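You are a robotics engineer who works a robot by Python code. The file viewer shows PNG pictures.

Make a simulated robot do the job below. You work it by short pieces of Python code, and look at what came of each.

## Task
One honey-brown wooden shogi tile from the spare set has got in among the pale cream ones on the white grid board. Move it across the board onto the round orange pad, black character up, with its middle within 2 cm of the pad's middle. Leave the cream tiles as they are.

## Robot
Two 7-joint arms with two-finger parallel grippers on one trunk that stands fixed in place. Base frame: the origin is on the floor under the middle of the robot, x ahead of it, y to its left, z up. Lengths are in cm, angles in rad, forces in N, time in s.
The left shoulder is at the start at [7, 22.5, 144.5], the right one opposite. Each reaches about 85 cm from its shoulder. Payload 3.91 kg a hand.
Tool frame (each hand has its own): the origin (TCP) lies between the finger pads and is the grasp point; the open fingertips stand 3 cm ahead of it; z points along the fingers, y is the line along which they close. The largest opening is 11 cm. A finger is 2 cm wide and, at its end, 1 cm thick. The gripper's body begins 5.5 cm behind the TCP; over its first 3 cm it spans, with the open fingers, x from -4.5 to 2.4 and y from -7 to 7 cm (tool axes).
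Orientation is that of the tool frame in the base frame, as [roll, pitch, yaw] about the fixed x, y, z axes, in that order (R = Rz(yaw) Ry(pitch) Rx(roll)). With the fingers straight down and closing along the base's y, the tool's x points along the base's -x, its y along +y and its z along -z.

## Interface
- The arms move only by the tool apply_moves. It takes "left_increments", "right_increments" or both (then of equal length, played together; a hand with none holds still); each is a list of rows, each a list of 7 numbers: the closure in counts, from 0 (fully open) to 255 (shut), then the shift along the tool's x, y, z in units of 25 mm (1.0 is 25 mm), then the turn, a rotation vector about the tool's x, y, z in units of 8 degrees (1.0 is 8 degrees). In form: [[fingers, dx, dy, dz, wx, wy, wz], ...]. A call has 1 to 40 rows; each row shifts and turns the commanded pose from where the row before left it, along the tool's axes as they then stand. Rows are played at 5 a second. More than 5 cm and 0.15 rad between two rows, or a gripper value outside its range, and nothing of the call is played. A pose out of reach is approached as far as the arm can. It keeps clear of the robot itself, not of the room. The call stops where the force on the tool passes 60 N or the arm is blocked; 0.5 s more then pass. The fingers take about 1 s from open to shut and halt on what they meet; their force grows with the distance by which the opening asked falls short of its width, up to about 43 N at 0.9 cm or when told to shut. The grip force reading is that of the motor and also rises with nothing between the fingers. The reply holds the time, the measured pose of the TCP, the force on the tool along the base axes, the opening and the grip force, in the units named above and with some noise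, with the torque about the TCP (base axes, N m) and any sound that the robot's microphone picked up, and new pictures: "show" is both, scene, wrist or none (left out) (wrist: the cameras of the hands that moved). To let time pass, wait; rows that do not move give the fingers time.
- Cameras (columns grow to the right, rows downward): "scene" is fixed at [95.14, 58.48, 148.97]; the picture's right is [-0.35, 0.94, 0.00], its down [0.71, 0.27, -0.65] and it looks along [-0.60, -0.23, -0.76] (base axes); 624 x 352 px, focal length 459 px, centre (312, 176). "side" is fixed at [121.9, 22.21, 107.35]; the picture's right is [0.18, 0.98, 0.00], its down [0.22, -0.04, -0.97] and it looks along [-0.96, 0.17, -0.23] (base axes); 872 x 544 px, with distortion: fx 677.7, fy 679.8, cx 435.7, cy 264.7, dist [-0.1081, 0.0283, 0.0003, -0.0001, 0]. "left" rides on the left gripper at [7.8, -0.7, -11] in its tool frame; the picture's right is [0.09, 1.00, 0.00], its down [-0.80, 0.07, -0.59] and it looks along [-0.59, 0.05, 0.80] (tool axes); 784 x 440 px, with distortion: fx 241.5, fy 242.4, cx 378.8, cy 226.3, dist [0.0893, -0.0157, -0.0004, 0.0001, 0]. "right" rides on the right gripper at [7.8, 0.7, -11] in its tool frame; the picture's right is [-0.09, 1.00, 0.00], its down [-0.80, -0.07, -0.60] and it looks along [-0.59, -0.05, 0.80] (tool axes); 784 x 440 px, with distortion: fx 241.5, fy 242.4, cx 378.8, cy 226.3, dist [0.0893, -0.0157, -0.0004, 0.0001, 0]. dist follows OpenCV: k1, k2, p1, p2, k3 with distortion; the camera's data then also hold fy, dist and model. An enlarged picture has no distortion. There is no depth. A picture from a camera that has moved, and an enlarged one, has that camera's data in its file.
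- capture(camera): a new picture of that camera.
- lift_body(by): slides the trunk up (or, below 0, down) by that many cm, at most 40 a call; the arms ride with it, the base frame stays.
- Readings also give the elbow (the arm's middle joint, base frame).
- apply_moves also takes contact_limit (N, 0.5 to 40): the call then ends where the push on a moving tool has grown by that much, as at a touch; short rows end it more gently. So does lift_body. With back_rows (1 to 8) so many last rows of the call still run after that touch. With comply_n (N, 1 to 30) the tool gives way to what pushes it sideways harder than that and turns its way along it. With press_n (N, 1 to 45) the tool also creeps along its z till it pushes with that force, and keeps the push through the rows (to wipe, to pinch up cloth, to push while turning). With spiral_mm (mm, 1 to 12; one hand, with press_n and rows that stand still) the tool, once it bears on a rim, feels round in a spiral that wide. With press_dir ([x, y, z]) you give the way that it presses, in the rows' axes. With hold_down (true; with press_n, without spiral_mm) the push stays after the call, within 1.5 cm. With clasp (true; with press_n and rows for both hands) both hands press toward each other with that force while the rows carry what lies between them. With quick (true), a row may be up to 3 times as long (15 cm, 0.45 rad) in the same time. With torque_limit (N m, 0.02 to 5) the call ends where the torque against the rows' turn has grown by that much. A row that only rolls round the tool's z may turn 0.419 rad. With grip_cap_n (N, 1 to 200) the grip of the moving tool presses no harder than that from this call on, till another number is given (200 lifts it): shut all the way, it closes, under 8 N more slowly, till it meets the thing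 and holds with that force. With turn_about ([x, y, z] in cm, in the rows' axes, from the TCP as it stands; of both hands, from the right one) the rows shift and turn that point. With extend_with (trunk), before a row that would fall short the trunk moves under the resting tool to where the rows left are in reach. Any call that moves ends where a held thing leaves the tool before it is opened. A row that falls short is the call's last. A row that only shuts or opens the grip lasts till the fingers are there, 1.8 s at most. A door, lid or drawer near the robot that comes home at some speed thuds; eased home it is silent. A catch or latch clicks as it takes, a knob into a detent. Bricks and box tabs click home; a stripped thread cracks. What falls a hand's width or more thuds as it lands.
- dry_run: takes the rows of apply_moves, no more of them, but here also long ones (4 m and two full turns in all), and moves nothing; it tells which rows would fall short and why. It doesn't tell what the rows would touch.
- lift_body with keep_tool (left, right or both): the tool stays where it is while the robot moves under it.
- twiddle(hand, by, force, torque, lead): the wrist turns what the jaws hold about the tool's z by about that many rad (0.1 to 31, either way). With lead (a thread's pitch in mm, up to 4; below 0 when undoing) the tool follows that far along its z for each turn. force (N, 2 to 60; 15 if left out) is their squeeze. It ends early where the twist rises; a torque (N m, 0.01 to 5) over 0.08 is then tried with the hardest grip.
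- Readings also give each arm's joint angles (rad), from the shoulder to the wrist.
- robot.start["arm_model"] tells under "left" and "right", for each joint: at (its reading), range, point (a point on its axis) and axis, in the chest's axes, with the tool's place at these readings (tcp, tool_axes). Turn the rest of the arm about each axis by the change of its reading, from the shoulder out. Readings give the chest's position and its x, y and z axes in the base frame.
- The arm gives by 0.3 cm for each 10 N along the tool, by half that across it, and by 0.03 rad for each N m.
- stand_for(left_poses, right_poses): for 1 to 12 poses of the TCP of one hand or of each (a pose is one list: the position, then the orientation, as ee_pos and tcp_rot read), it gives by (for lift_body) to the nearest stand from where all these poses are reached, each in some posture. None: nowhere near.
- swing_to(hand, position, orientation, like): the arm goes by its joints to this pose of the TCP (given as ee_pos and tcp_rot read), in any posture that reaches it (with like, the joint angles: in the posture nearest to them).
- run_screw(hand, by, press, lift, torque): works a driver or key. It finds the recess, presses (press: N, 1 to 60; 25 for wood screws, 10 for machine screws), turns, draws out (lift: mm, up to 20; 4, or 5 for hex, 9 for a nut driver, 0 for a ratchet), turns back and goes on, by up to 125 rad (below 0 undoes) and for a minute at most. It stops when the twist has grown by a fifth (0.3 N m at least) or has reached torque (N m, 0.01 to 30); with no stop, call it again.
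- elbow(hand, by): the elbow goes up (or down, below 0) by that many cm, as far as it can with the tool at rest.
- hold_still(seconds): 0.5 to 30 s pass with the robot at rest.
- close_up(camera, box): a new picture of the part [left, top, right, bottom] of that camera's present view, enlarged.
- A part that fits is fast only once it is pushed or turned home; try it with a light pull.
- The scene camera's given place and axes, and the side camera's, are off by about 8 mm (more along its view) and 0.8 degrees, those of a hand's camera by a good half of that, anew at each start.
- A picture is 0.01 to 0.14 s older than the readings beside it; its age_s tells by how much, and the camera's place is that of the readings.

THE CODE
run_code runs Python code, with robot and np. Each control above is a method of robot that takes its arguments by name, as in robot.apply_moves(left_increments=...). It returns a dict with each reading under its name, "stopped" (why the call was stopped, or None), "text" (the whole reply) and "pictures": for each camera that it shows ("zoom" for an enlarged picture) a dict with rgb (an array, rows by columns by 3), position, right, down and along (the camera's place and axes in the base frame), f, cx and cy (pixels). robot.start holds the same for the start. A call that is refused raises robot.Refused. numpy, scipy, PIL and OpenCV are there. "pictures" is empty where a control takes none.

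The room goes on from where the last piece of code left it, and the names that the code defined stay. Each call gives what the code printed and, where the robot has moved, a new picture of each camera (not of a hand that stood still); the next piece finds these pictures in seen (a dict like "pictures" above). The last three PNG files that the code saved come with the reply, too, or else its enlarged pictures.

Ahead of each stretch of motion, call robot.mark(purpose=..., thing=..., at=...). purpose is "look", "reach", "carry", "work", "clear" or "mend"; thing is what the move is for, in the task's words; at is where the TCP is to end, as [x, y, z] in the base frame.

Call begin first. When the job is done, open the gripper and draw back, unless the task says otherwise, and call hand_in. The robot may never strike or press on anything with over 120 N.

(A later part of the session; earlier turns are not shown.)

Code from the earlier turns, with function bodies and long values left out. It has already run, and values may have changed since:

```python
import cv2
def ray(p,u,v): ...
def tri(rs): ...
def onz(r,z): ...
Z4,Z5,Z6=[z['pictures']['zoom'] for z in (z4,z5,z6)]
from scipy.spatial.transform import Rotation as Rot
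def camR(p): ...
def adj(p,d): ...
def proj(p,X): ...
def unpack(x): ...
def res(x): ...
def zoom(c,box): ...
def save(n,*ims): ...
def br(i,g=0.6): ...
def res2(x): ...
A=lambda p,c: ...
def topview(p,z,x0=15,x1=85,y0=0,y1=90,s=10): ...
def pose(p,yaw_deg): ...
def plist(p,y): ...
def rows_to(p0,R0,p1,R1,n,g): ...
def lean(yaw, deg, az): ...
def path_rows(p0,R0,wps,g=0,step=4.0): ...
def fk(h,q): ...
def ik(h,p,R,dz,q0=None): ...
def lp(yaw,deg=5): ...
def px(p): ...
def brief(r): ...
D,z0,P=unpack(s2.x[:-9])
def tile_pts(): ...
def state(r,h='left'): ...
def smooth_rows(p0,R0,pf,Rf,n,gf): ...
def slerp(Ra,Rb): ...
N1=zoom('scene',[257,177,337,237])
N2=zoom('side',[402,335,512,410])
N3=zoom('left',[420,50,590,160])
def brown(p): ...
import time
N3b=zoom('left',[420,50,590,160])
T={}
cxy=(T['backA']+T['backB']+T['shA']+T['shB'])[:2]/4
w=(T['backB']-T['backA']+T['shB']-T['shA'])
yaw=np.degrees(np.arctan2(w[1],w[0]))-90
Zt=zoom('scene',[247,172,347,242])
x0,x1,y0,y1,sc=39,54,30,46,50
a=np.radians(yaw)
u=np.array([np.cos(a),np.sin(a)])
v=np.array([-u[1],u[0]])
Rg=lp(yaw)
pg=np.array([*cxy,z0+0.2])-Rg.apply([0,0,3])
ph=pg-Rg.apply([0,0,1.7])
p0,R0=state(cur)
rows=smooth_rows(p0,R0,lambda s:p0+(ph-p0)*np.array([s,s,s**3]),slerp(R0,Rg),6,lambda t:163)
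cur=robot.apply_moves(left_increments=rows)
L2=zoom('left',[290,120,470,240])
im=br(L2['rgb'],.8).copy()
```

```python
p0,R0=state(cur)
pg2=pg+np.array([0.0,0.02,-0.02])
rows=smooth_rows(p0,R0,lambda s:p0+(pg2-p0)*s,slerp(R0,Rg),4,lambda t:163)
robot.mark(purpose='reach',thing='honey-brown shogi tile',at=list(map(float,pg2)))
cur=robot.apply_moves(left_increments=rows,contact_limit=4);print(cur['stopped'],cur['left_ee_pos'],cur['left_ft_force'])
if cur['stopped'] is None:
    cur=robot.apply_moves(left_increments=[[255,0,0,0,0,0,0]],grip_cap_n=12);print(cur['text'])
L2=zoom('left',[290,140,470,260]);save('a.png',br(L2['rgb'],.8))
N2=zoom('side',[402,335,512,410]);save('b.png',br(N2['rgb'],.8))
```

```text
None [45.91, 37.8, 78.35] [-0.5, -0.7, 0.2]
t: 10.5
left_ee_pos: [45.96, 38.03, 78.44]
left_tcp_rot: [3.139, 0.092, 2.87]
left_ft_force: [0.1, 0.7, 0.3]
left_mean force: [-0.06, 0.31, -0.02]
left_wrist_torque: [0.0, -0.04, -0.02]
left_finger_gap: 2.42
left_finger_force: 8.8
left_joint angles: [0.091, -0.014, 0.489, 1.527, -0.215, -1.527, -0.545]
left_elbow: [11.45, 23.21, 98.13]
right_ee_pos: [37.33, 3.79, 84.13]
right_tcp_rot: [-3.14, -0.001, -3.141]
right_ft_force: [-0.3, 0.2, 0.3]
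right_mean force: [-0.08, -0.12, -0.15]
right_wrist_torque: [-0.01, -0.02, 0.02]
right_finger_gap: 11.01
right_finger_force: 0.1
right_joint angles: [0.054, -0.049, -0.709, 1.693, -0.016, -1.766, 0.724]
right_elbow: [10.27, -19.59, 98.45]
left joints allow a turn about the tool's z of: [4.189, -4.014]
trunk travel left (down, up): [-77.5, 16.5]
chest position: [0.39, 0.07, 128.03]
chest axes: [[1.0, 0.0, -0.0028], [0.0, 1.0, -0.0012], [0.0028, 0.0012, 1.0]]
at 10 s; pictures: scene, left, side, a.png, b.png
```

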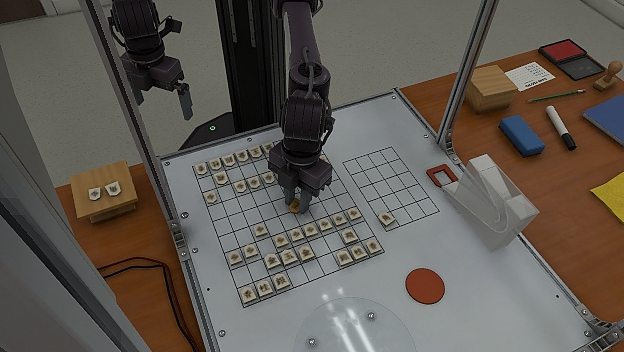

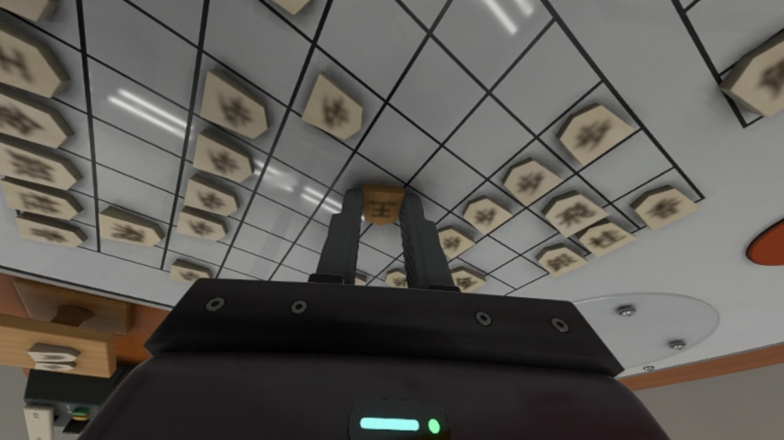

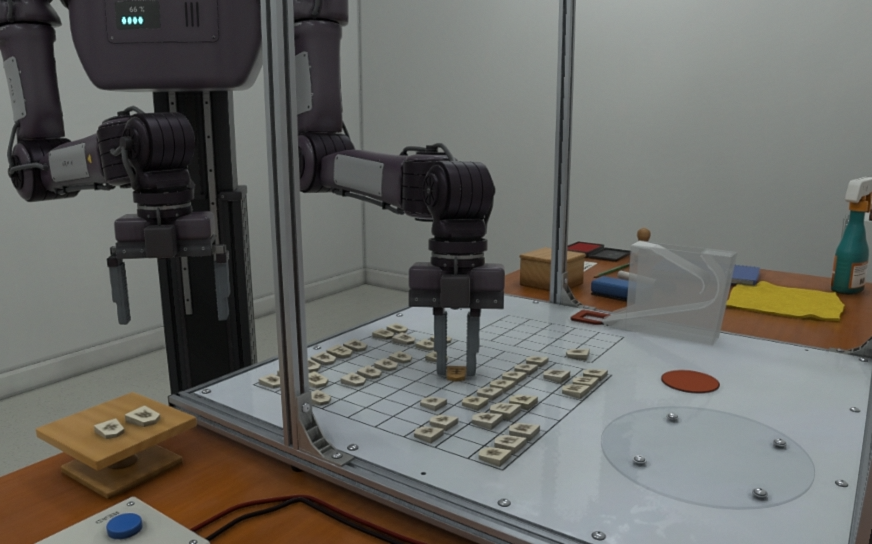

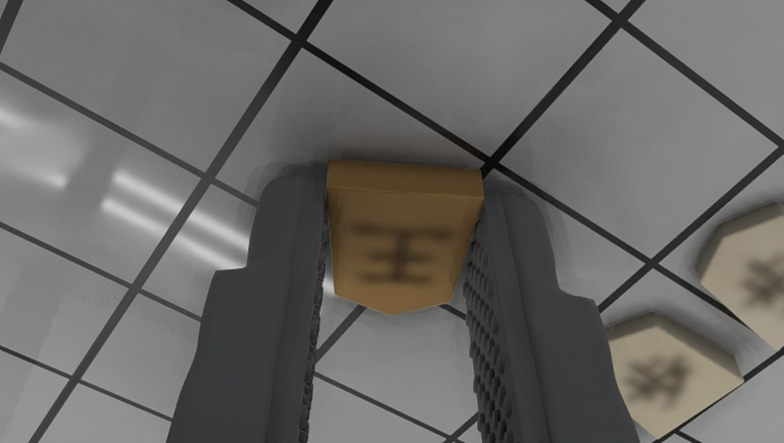

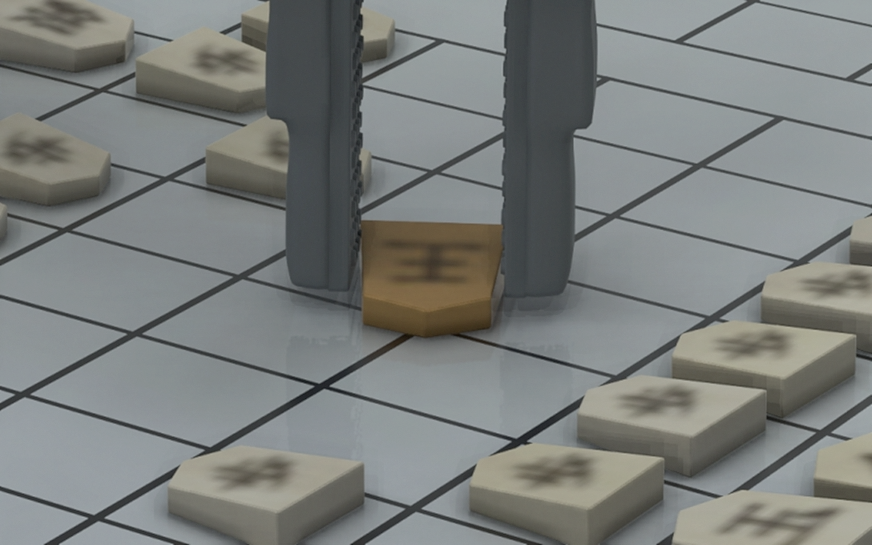

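```python
grasp=cur
Q1=zoom('scene',[385,260,465,312]);Q2=zoom('side',[640,350,740,412])
def padmask(p):
    i=p['rgb'].astype(float);m=((i[...,0]>1.8*i[...,1])&(i[...,0]>1.8*i[...,2])&(i[...,0]>50)).astype(np.uint8)
    cs,_=cv2.findContours(m,cv2.RETR_EXTERNAL,cv2.CHAIN_APPROX_NONE);return max(cs,key=len)[:,0]
for z in (75.2,75.4,75.6):
    o=[]
    for p,c in((Q1,'scene'),(Q2,'side')):
        pts=np.array([onz(ray(A(p,c),*uv),z)[:2] for uv in padmask(p)[::5].astype(float)])
        e=cv2.fitEllipse(pts.astype(np.float32));o.append((np.round(e[0],2),np.round(e[1],2)))
    print(z,o)
save('a.png',br(Q1['rgb'],.8),br(Q2['rgb'],.8))
p0,R0=state(cur)
tile_mid=np.array([*((T['backA']+T['backB'])[:2]/4+T['tip'][:2]/2),z0])+[-0.03,-0.1,0]
off=R0.inv().apply(tile_mid-p0);print('tile bottom middle in tool',off)
Rp=Rot.from_euler('z',35,degrees=True)*R0
padc=np.array([53.45,64.9,75.45]);pp=padc-Rp.apply(off);print(pp)
pc=pp+[0,0,1.5+9]
def carry(s):
    h=np.clip((s-0.04)/0.96,0,1);h=h**1.15
    return np.array([*(p0+(pc-p0)*h)[:2],p0[2]+(pc[2]-p0[2])*(1-(1-s)**2)**0.75])
n=16
rowsL=smooth_rows(p0,R0,carry,lambda s:slerp(R0,Rp)(np.clip((s-0.08)/0.92,0,1)),n,lambda t:255)
pr0,Rr0=state(cur,'right')
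rowsR=smooth_rows(pr0,Rr0,lambda s:pr0+[0,0,8*s],lambda s:Rr0,n,lambda t:0)
print([carry((i/n)**2*(3-2*i/n)).round(1).tolist() for i in range(1,n+1)])
print(robot.dry_run(left_increments=rowsL,right_increments=rowsR)['text'])
print(ik('left',pp,Rp,25.5))
```

```text
75.2 [(array([53.37, 64.89]), array([6.69, 6.71])), (array([53.2 , 65.05]), array([6.69, 6.7 ]))]
75.4 [(array([53.48, 64.88]), array([6.67, 6.69])), (array([53.63, 64.78]), array([6.64, 6.66]))]
75.6 [(array([53.59, 64.86]), array([6.65, 6.67])), (array([54.06, 64.51]), array([6.6 , 6.61]))]
tile bottom middle in tool [-0.19891281 -0.11225562  3.30357805]
[52.94248641 64.83084716 78.72161174]
[[46.0, 38.0, 79.1], [46.0, 38.1, 80.1], [46.2, 39.0, 81.4], [46.6, 40.4, 82.7], [47.1, 42.2, 84.0], [47.6, 44.4, 85.2], [48.3, 46.9, 86.2], [49.0, 49.5, 87.1], [49.7, 52.3, 87.9], [50.4, 55.0, 88.4], [51.0, 57.5, 88.8], [51.7, 59.9, 89.0], [52.2, 61.9, 89.2], [52.6, 63.5, 89.2], [52.8, 64.5, 89.2], [52.9, 64.8, 89.2]]
every row is in reach
(array([ 0.76,  0.57,  0.55,  0.57, -0.02, -1.41, -0.41]), array([ 25.4,  39.6, 102.4]), np.float64(0.0))
at 10 s; pictures: scene, side, a.png
```

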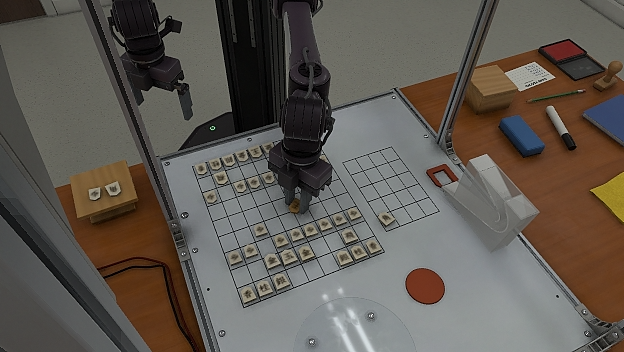

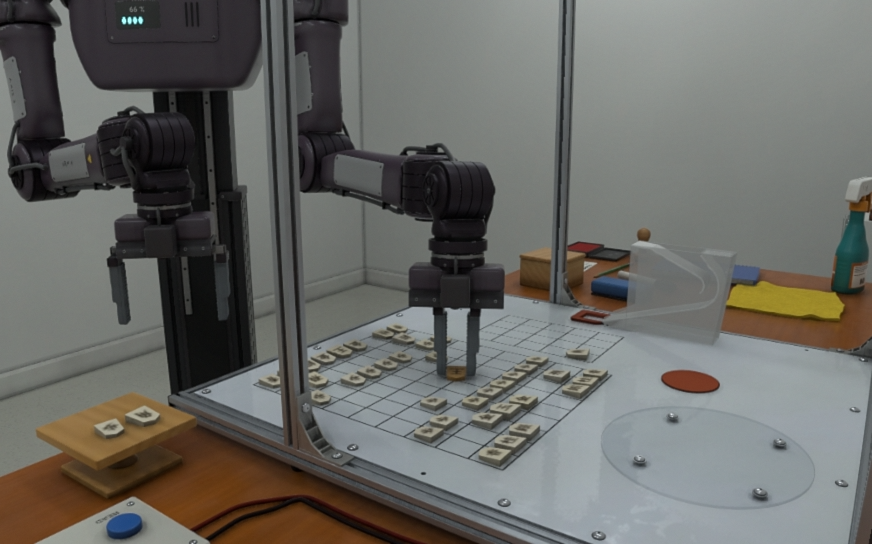

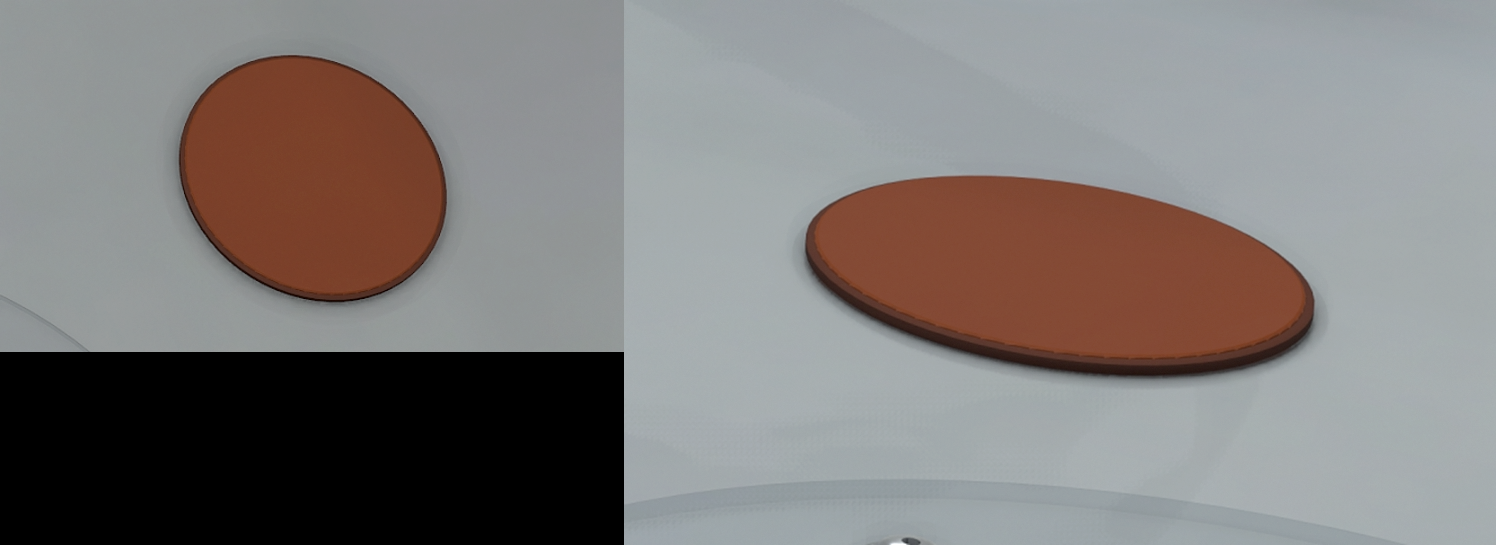

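```python
robot.mark(purpose='carry',thing='honey-brown shogi tile',at=list(map(float,pp)))
cur=robot.apply_moves(left_increments=rowsL,right_increments=rowsR);print(cur['text'])
if cur['stopped'] is None and cur['left_finger_gap']>2.0 and cur['right_ee_pos'][2]>91 and cur['left_ee_pos'][2]>88.8:
    cur=robot.lift_body(by=-9);print(cur['text'])
L2=zoom('left',[290,120,470,260]);save('a.png',br(L2['rgb'],.8))
Q2=zoom('side',[640,340,740,402]);save('b.png',br(Q2['rgb'],.8))
```

```text
t: 14.8
left_ee_pos: [52.85, 64.7, 89.26]
left_tcp_rot: [3.138, 0.089, -2.805]
left_ft_force: [-0.5, 0.3, -0.4]
left_wrist_torque: [0.01, 0.01, -0.01]
left_finger_gap: 2.42
left_finger_force: 9.3
left_joint angles: [0.721, 0.545, 0.572, 0.703, -0.035, -1.487, -0.396]
left_elbow: [24.53, 39.15, 110.13]
right_ee_pos: [37.26, 3.55, 92.27]
right_tcp_rot: [-3.14, -0.001, -3.141]
right_ft_force: [-0.4, -0.4, -0.5]
right_wrist_torque: [-0.01, 0.01, -0.01]
right_finger_gap: 11.01
right_finger_force: 0.0
right_joint angles: [0.096, -0.086, -0.705, 1.861, -0.009, -1.988, 0.717]
right_elbow: [11.48, -18.54, 98.59]
left joints allow a turn about the tool's z of: [3.491, -4.363]
right joints allow a turn about the tool's z of: [2.443, -0.175]
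trunk travel left (down, up): [-77.5, 16.5]
chest position: [0.5, 0.26, 127.99]
chest axes: [[1.0, 0.0, -0.0034], [0.0, 1.0, -0.0024], [0.0034, 0.0024, 1.0]]
t: 16.5
left_ee_pos: [52.8, 64.65, 80.2]
left_tcp_rot: [3.138, 0.089, -2.805]
left_ft_force: [-0.1, 0.6, 0.8]
left_wrist_torque: [0.01, -0.03, 0.01]
left_finger_gap: 2.42
left_finger_force: 9.4
left_joint angles: [0.723, 0.545, 0.571, 0.7, -0.021, -1.485, -0.41]
left_elbow: [24.9, 39.02, 101.1]
right_ee_pos: [37.19, 3.62, 83.16]
right_tcp_rot: [-3.14, -0.001, -3.141]
right_ft_force: [-0.4, -0.2, 0.5]
right_wrist_torque: [-0.01, 0.02, -0.01]
right_finger_gap: 11.01
right_finger_force: 0.0
right_joint angles: [0.094, -0.086, -0.703, 1.861, -0.012, -1.988, 0.717]
right_elbow: [11.15, -18.82, 89.61]
trunk travel left (down, up): [-68.5, 25.5]
chest position: [0.46, 0.29, 119.19]
chest axes: [[1.0, 0.0, -0.0032], [0.0, 1.0, -0.0023], [0.0032, 0.0023, 1.0]]
at 16 s; pictures: scene, right, left, side, a.png, b.png
```

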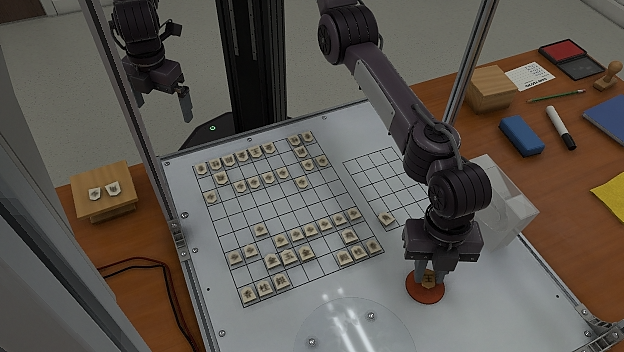

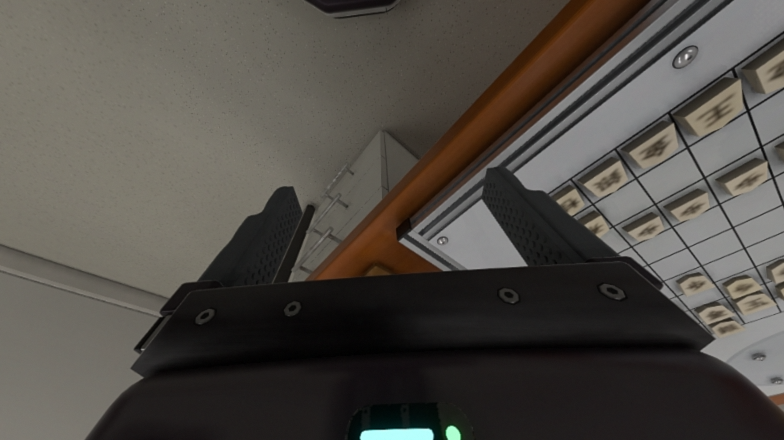

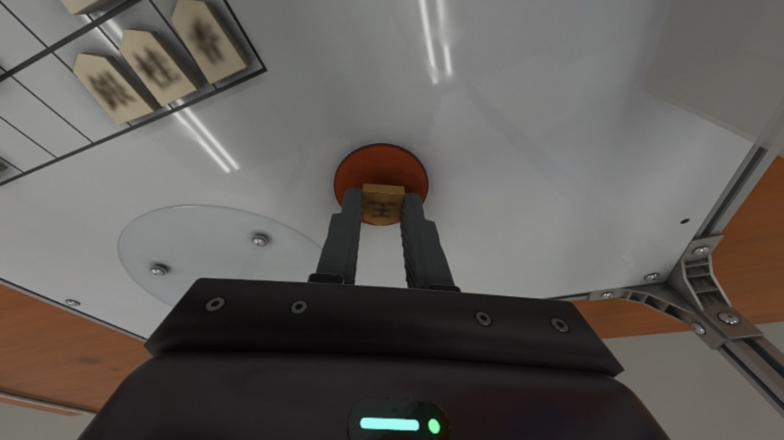

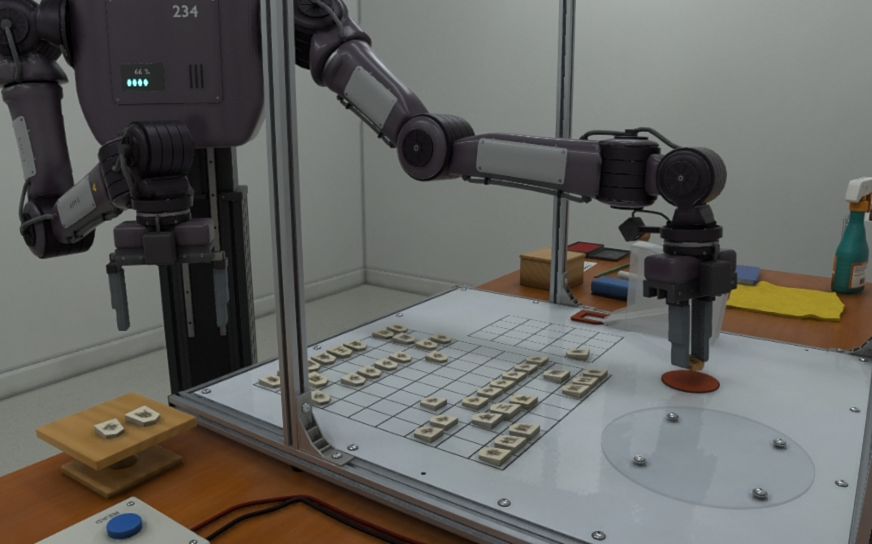

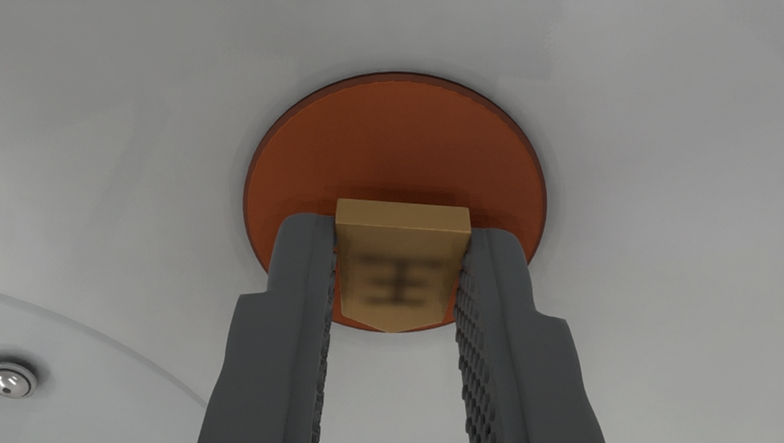

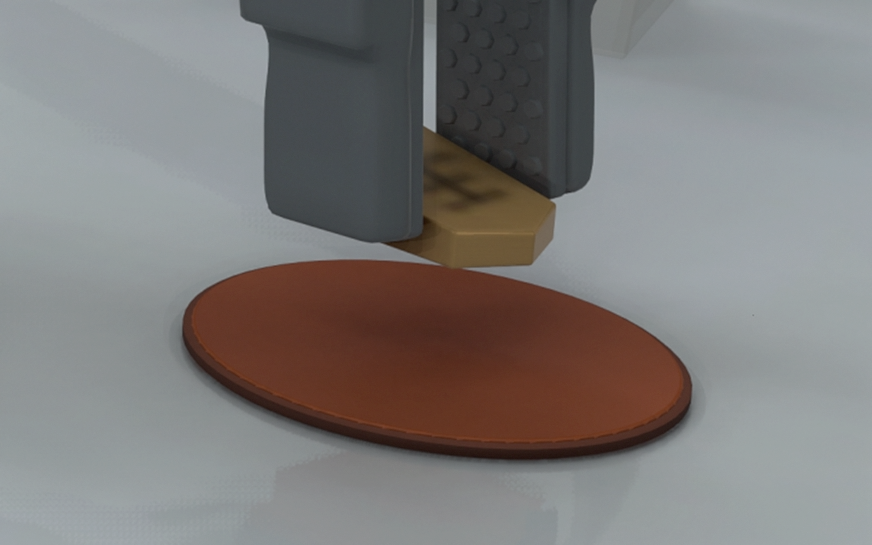

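```python
p0,R0=state(cur)
pt=np.array([pp[0],pp[1],78.52])
rows=smooth_rows(p0,R0,lambda s:p0+(pt-p0)*np.array([min(1,s*1.5),min(1,s*1.5),s]),lambda s:R0,6,lambda t:255)
print(robot.dry_run(left_increments=rows)['text'])
robot.mark(purpose='carry',thing='honey-brown shogi tile',at=list(map(float,pt)))
cur=robot.apply_moves(left_increments=rows,contact_limit=2.5);print(cur['text'])
L2=zoom('left',[290,120,470,260]);save('a.png',br(L2['rgb'],.8))
Q2=zoom('side',[640,340,740,402]);save('b.png',br(Q2['rgb'],.8))
```

```text
every row is in reach
t: 18.0
left_ee_pos: [53.0, 65.0, 78.44]
left_tcp_rot: [3.138, 0.089, -2.805]
left_ft_force: [-0.4, 0.4, 0.9]
left_wrist_torque: [-0.01, -0.02, -0.03]
left_finger_gap: 2.42
left_finger_force: 9.4
left_joint angles: [0.752, 0.562, 0.555, 0.602, -0.023, -1.419, -0.41]
left_elbow: [25.18, 39.18, 101.94]
right_ee_pos: [37.16, 3.44, 83.2]
right_tcp_rot: [-3.14, -0.001, -3.141]
right_ft_force: [-0.6, 0.2, -1.0]
right_wrist_torque: [0.01, -0.02, 0.02]
right_finger_gap: 11.01
right_finger_force: 0.1
right_joint angles: [0.094, -0.086, -0.703, 1.861, -0.012, -1.986, 0.717]
right_elbow: [11.15, -18.82, 89.61]
left joints allow a turn about the tool's z of: [3.316, -4.189]
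trunk travel left (down, up): [-68.5, 25.5]
chest position: [0.48, 0.3, 119.18]
chest axes: [[1.0, 0.0, -0.0034], [0.0, 1.0, -0.0024], [0.0034, 0.0024, 1.0]]
at 18 s; pictures: scene, left, side, a.png, b.png
```

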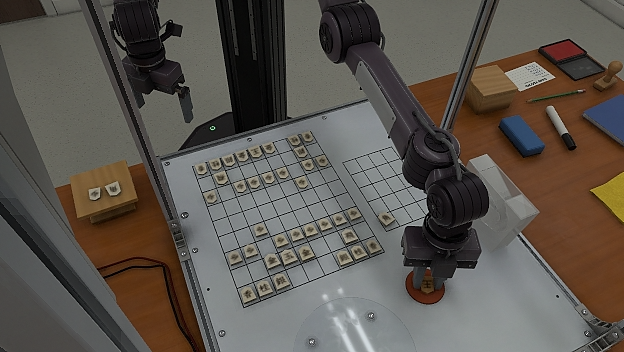

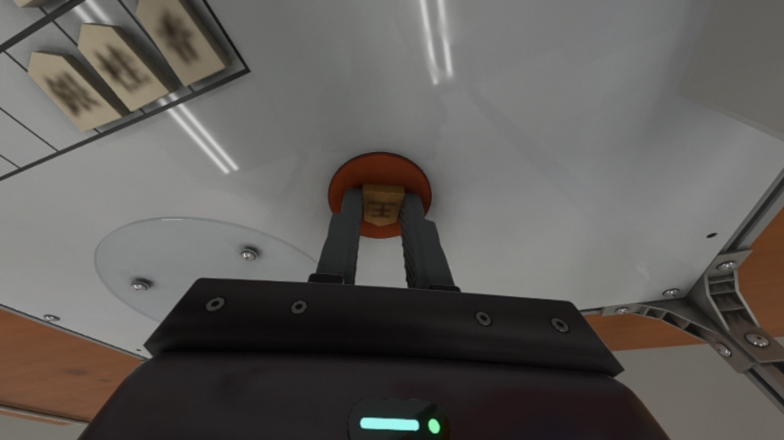

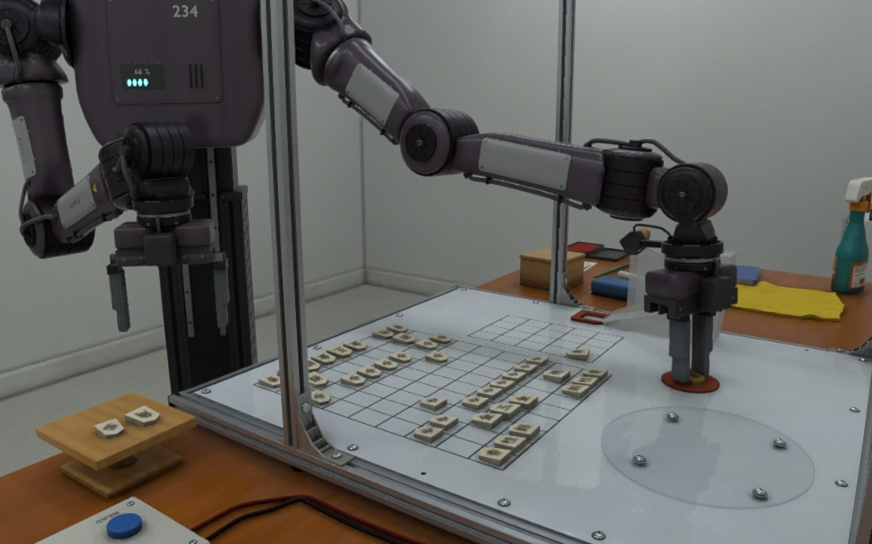

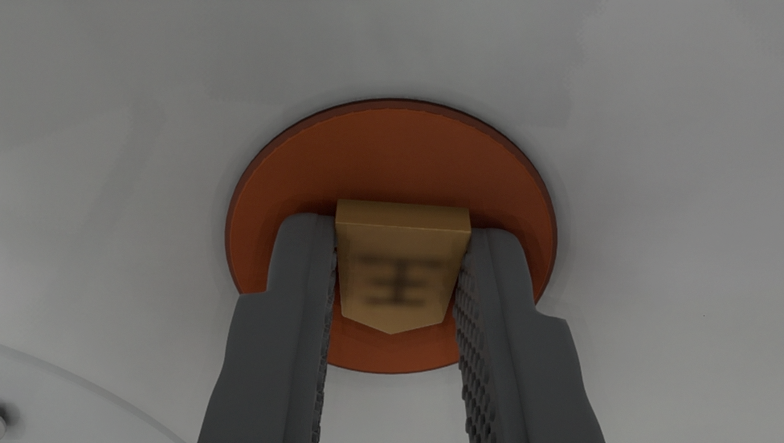

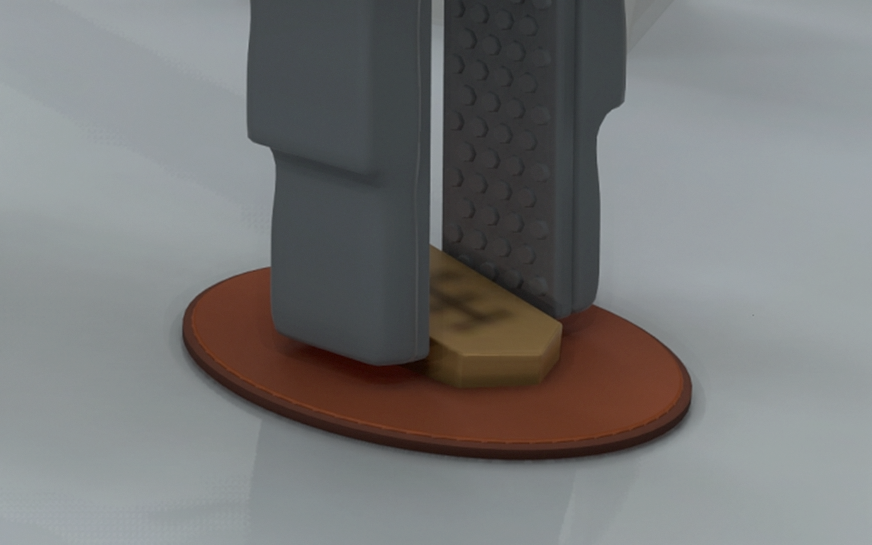

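```python
Q1=zoom('scene',[385,260,465,312]);save('a.png',br(Q1['rgb'],.8))
for nm,a,b in [('shA',(342,315),(460,355)),('tip',(390,334),(543,356)),('shB',(443,322),(561,323))]:
    print(nm,tri([ray(A(L2,'left'),*a),ray(A(Q2,'side'),*b)]))
# pad height from its known diameter in the hand camera
from scipy.optimize import least_squares as lsq
rim=[(390,100),(226,236),(556,236),(390,373),(300,121),(500,134)]
for z in (75.1,75.25,75.4):
    pts=np.array([onz(ray(A(L2,'left'),*uv),z)[:2] for uv in rim])
    s_=lsq(lambda x:np.linalg.norm(pts-x[:2],axis=1)-x[2],[53,65,3]);print(z,s_.x.round(2),s_.fun.round(2))
```

```text
shA (array([54.93867445, 64.46530929, 75.93665565]), [0.09913609789199743, 0.09913609789203952])
tip (array([55.05674956, 65.6408456 , 75.88125576]), [0.08386324844358897, 0.0838632484435763])
shB (array([54.18921029, 66.45927336, 75.97050424]), [0.10752975066452253, 0.10752975066452622])
75.1 [53.73 65.1   3.47] [ 0.   -0.02 -0.01  0.01  0.02 -0.  ]
75.25 [53.63 65.05  3.43] [ 0.   -0.02 -0.01  0.01  0.02 -0.  ]
75.4 [53.53 65.01  3.39] [ 0.   -0.02 -0.01  0.01  0.02 -0.  ]
at 18 s; pictures: a.png
```

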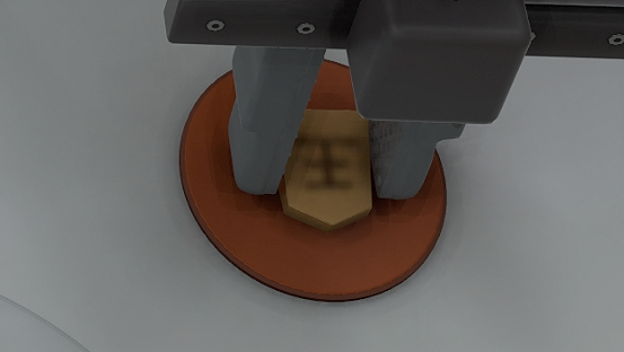

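```python
p0,R0=state(cur)
pe=p0+np.array([-4.5,-4.5,11])
rows=[[150,0,0,0,0,0,0]]+smooth_rows(p0,R0,lambda s:p0+(pe-p0)*np.array([s*s,s*s,s]),lambda s:R0,8,lambda t:150*(1-min(1,t*1.4)))
d=robot.dry_run(left_increments=rows);print(d['text'])
if 'every row' in d['text']:
    robot.mark(purpose='clear',thing='honey-brown shogi tile',at=list(map(float,pe)))
    cur=robot.apply_moves(left_increments=rows);print(cur['text'])
    Q1=zoom('scene',[385,260,465,312]);Q2=zoom('side',[640,350,740,412]);save('a.png',br(Q1['rgb'],.8),br(Q2['rgb'],.8))
    E4=zoom('scene',[170,110,470,330]);save('b.png',Z4['rgb'],E4['rgb'])
    E6=zoom('side',[230,280,750,520]);save('c.png',Z6['rgb'],E6['rgb'])
```

```text
every row is in reach
t: 22.2
left_ee_pos: [48.53, 60.42, 89.46]
left_tcp_rot: [3.136, 0.094, -2.801]
left_ft_force: [-0.2, 0.0, -0.9]
left_wrist_torque: [-0.02, 0.02, -0.03]
left_finger_gap: 10.94
left_finger_force: 0.1
left_joint angles: [0.52, 0.487, 0.482, 1.262, 0.508, -1.894, -0.792]
left_elbow: [21.53, 37.66, 97.15]
right_ee_pos: [37.17, 3.45, 83.19]
right_tcp_rot: [-3.14, -0.001, -3.141]
right_ft_force: [-0.1, 0.2, 0.3]
right_wrist_torque: [0.0, -0.01, 0.02]
right_finger_gap: 11.01
right_finger_force: 0.1
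right_joint angles: [0.096, -0.087, -0.703, 1.861, -0.012, -1.99, 0.717]
right_elbow: [11.07, -18.72, 89.46]
left joints allow a turn about the tool's z of: [3.491, 0.0]
trunk travel left (down, up): [-68.5, 25.5]
chest position: [0.53, 0.24, 118.86]
chest axes: [[1.0, 0.0, -0.0033], [0.0, 1.0, -0.0023], [0.0033, 0.0023, 1.0]]
at 22 s; pictures: scene, left, side, a.png, b.png, c.png
```

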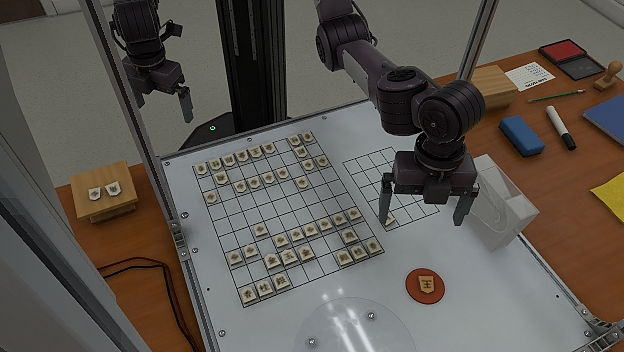

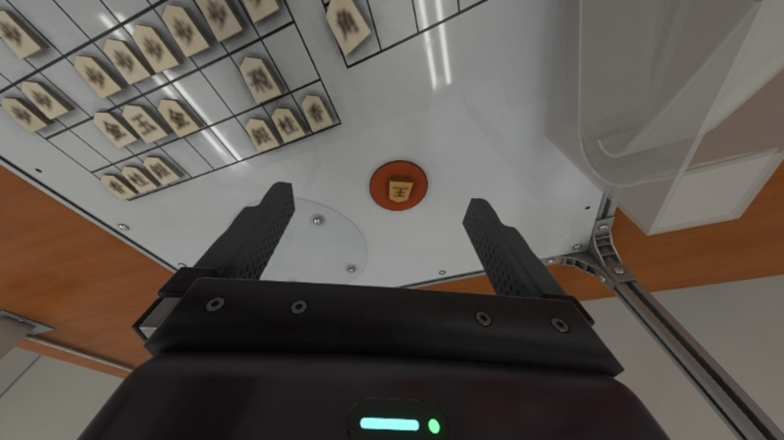

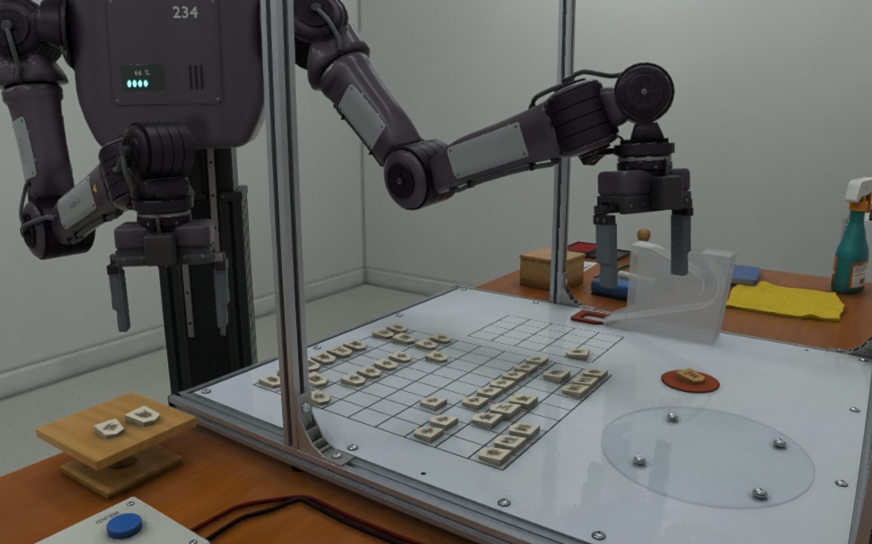

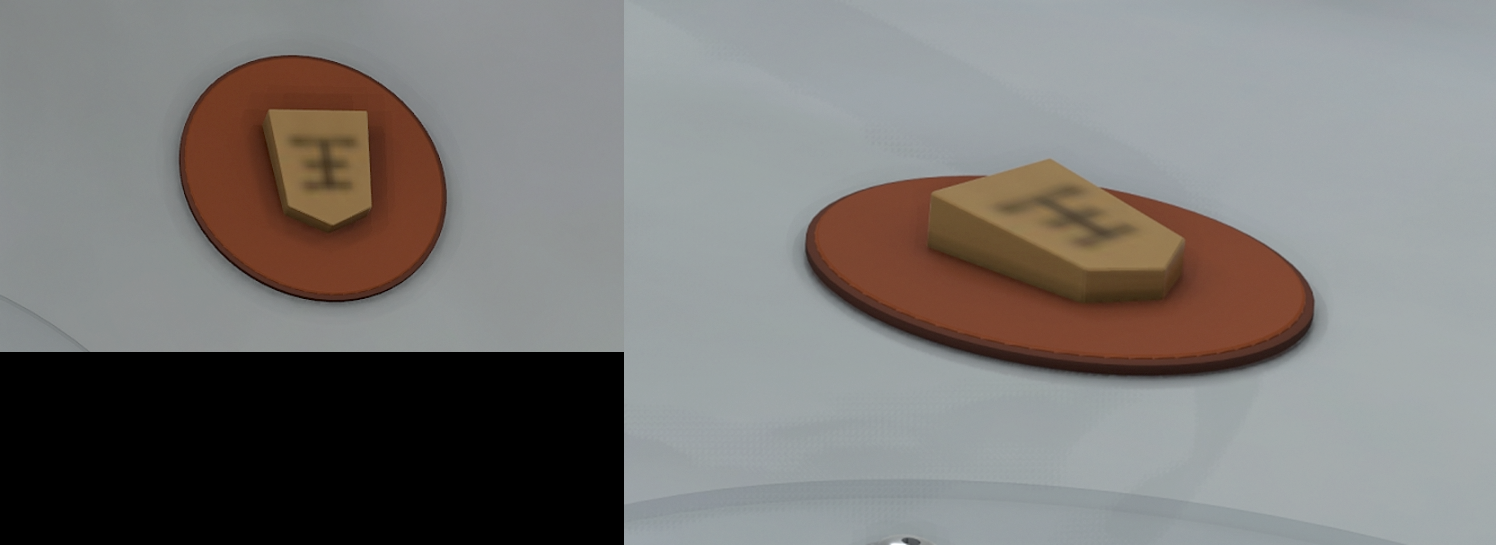

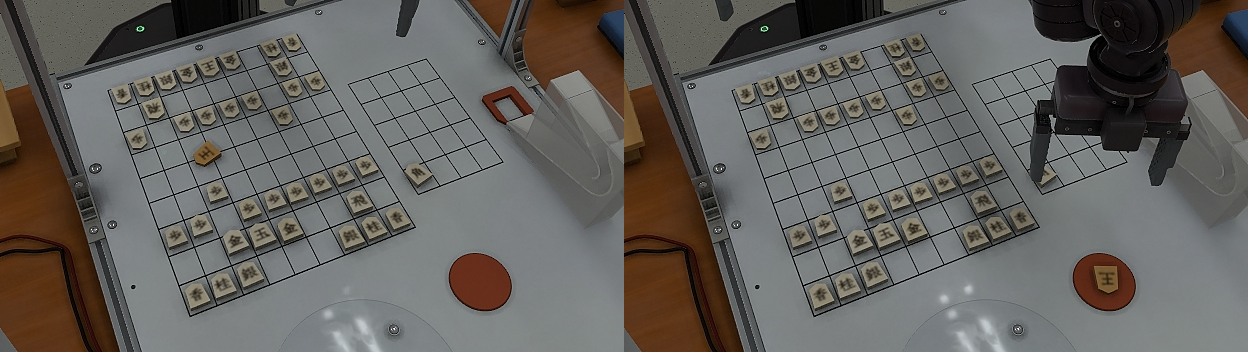

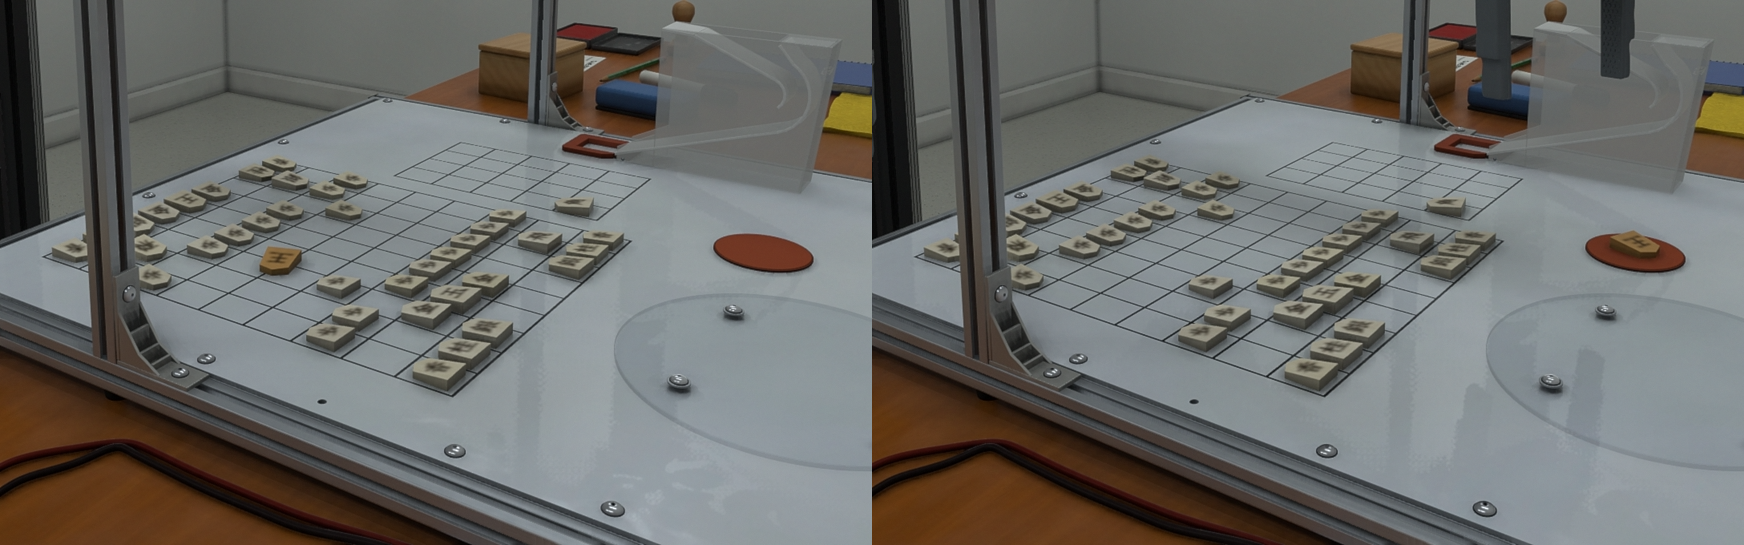

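```python
E={}
for nm,a,b in [('backA',(269,110),(931-624,194)),('backB',(367,112),(1050-624,159)),('tip',(332,224),(1166-624,269))]:
    E[nm]=tri([ray(A(Q1,'scene'),*a),ray(A(Q2,'side'),*b)])[0];print(nm,E[nm].round(2))
mid=(E['backA']+E['backB'])[:2]/4+E['tip'][:2]/2
print(mid,np.linalg.norm(mid-[53.46,64.88]))
```

```text
backA [52.56 63.39 76.16]
backB [51.69 65.75 76.18]
tip [54.91 65.62 75.84]
[53.51744484 65.09428481] 0.22185105199413924
at 22 s; pictures: none, as the robot has not moved
```

Request:
hand_in()

```text
Handed in.
```

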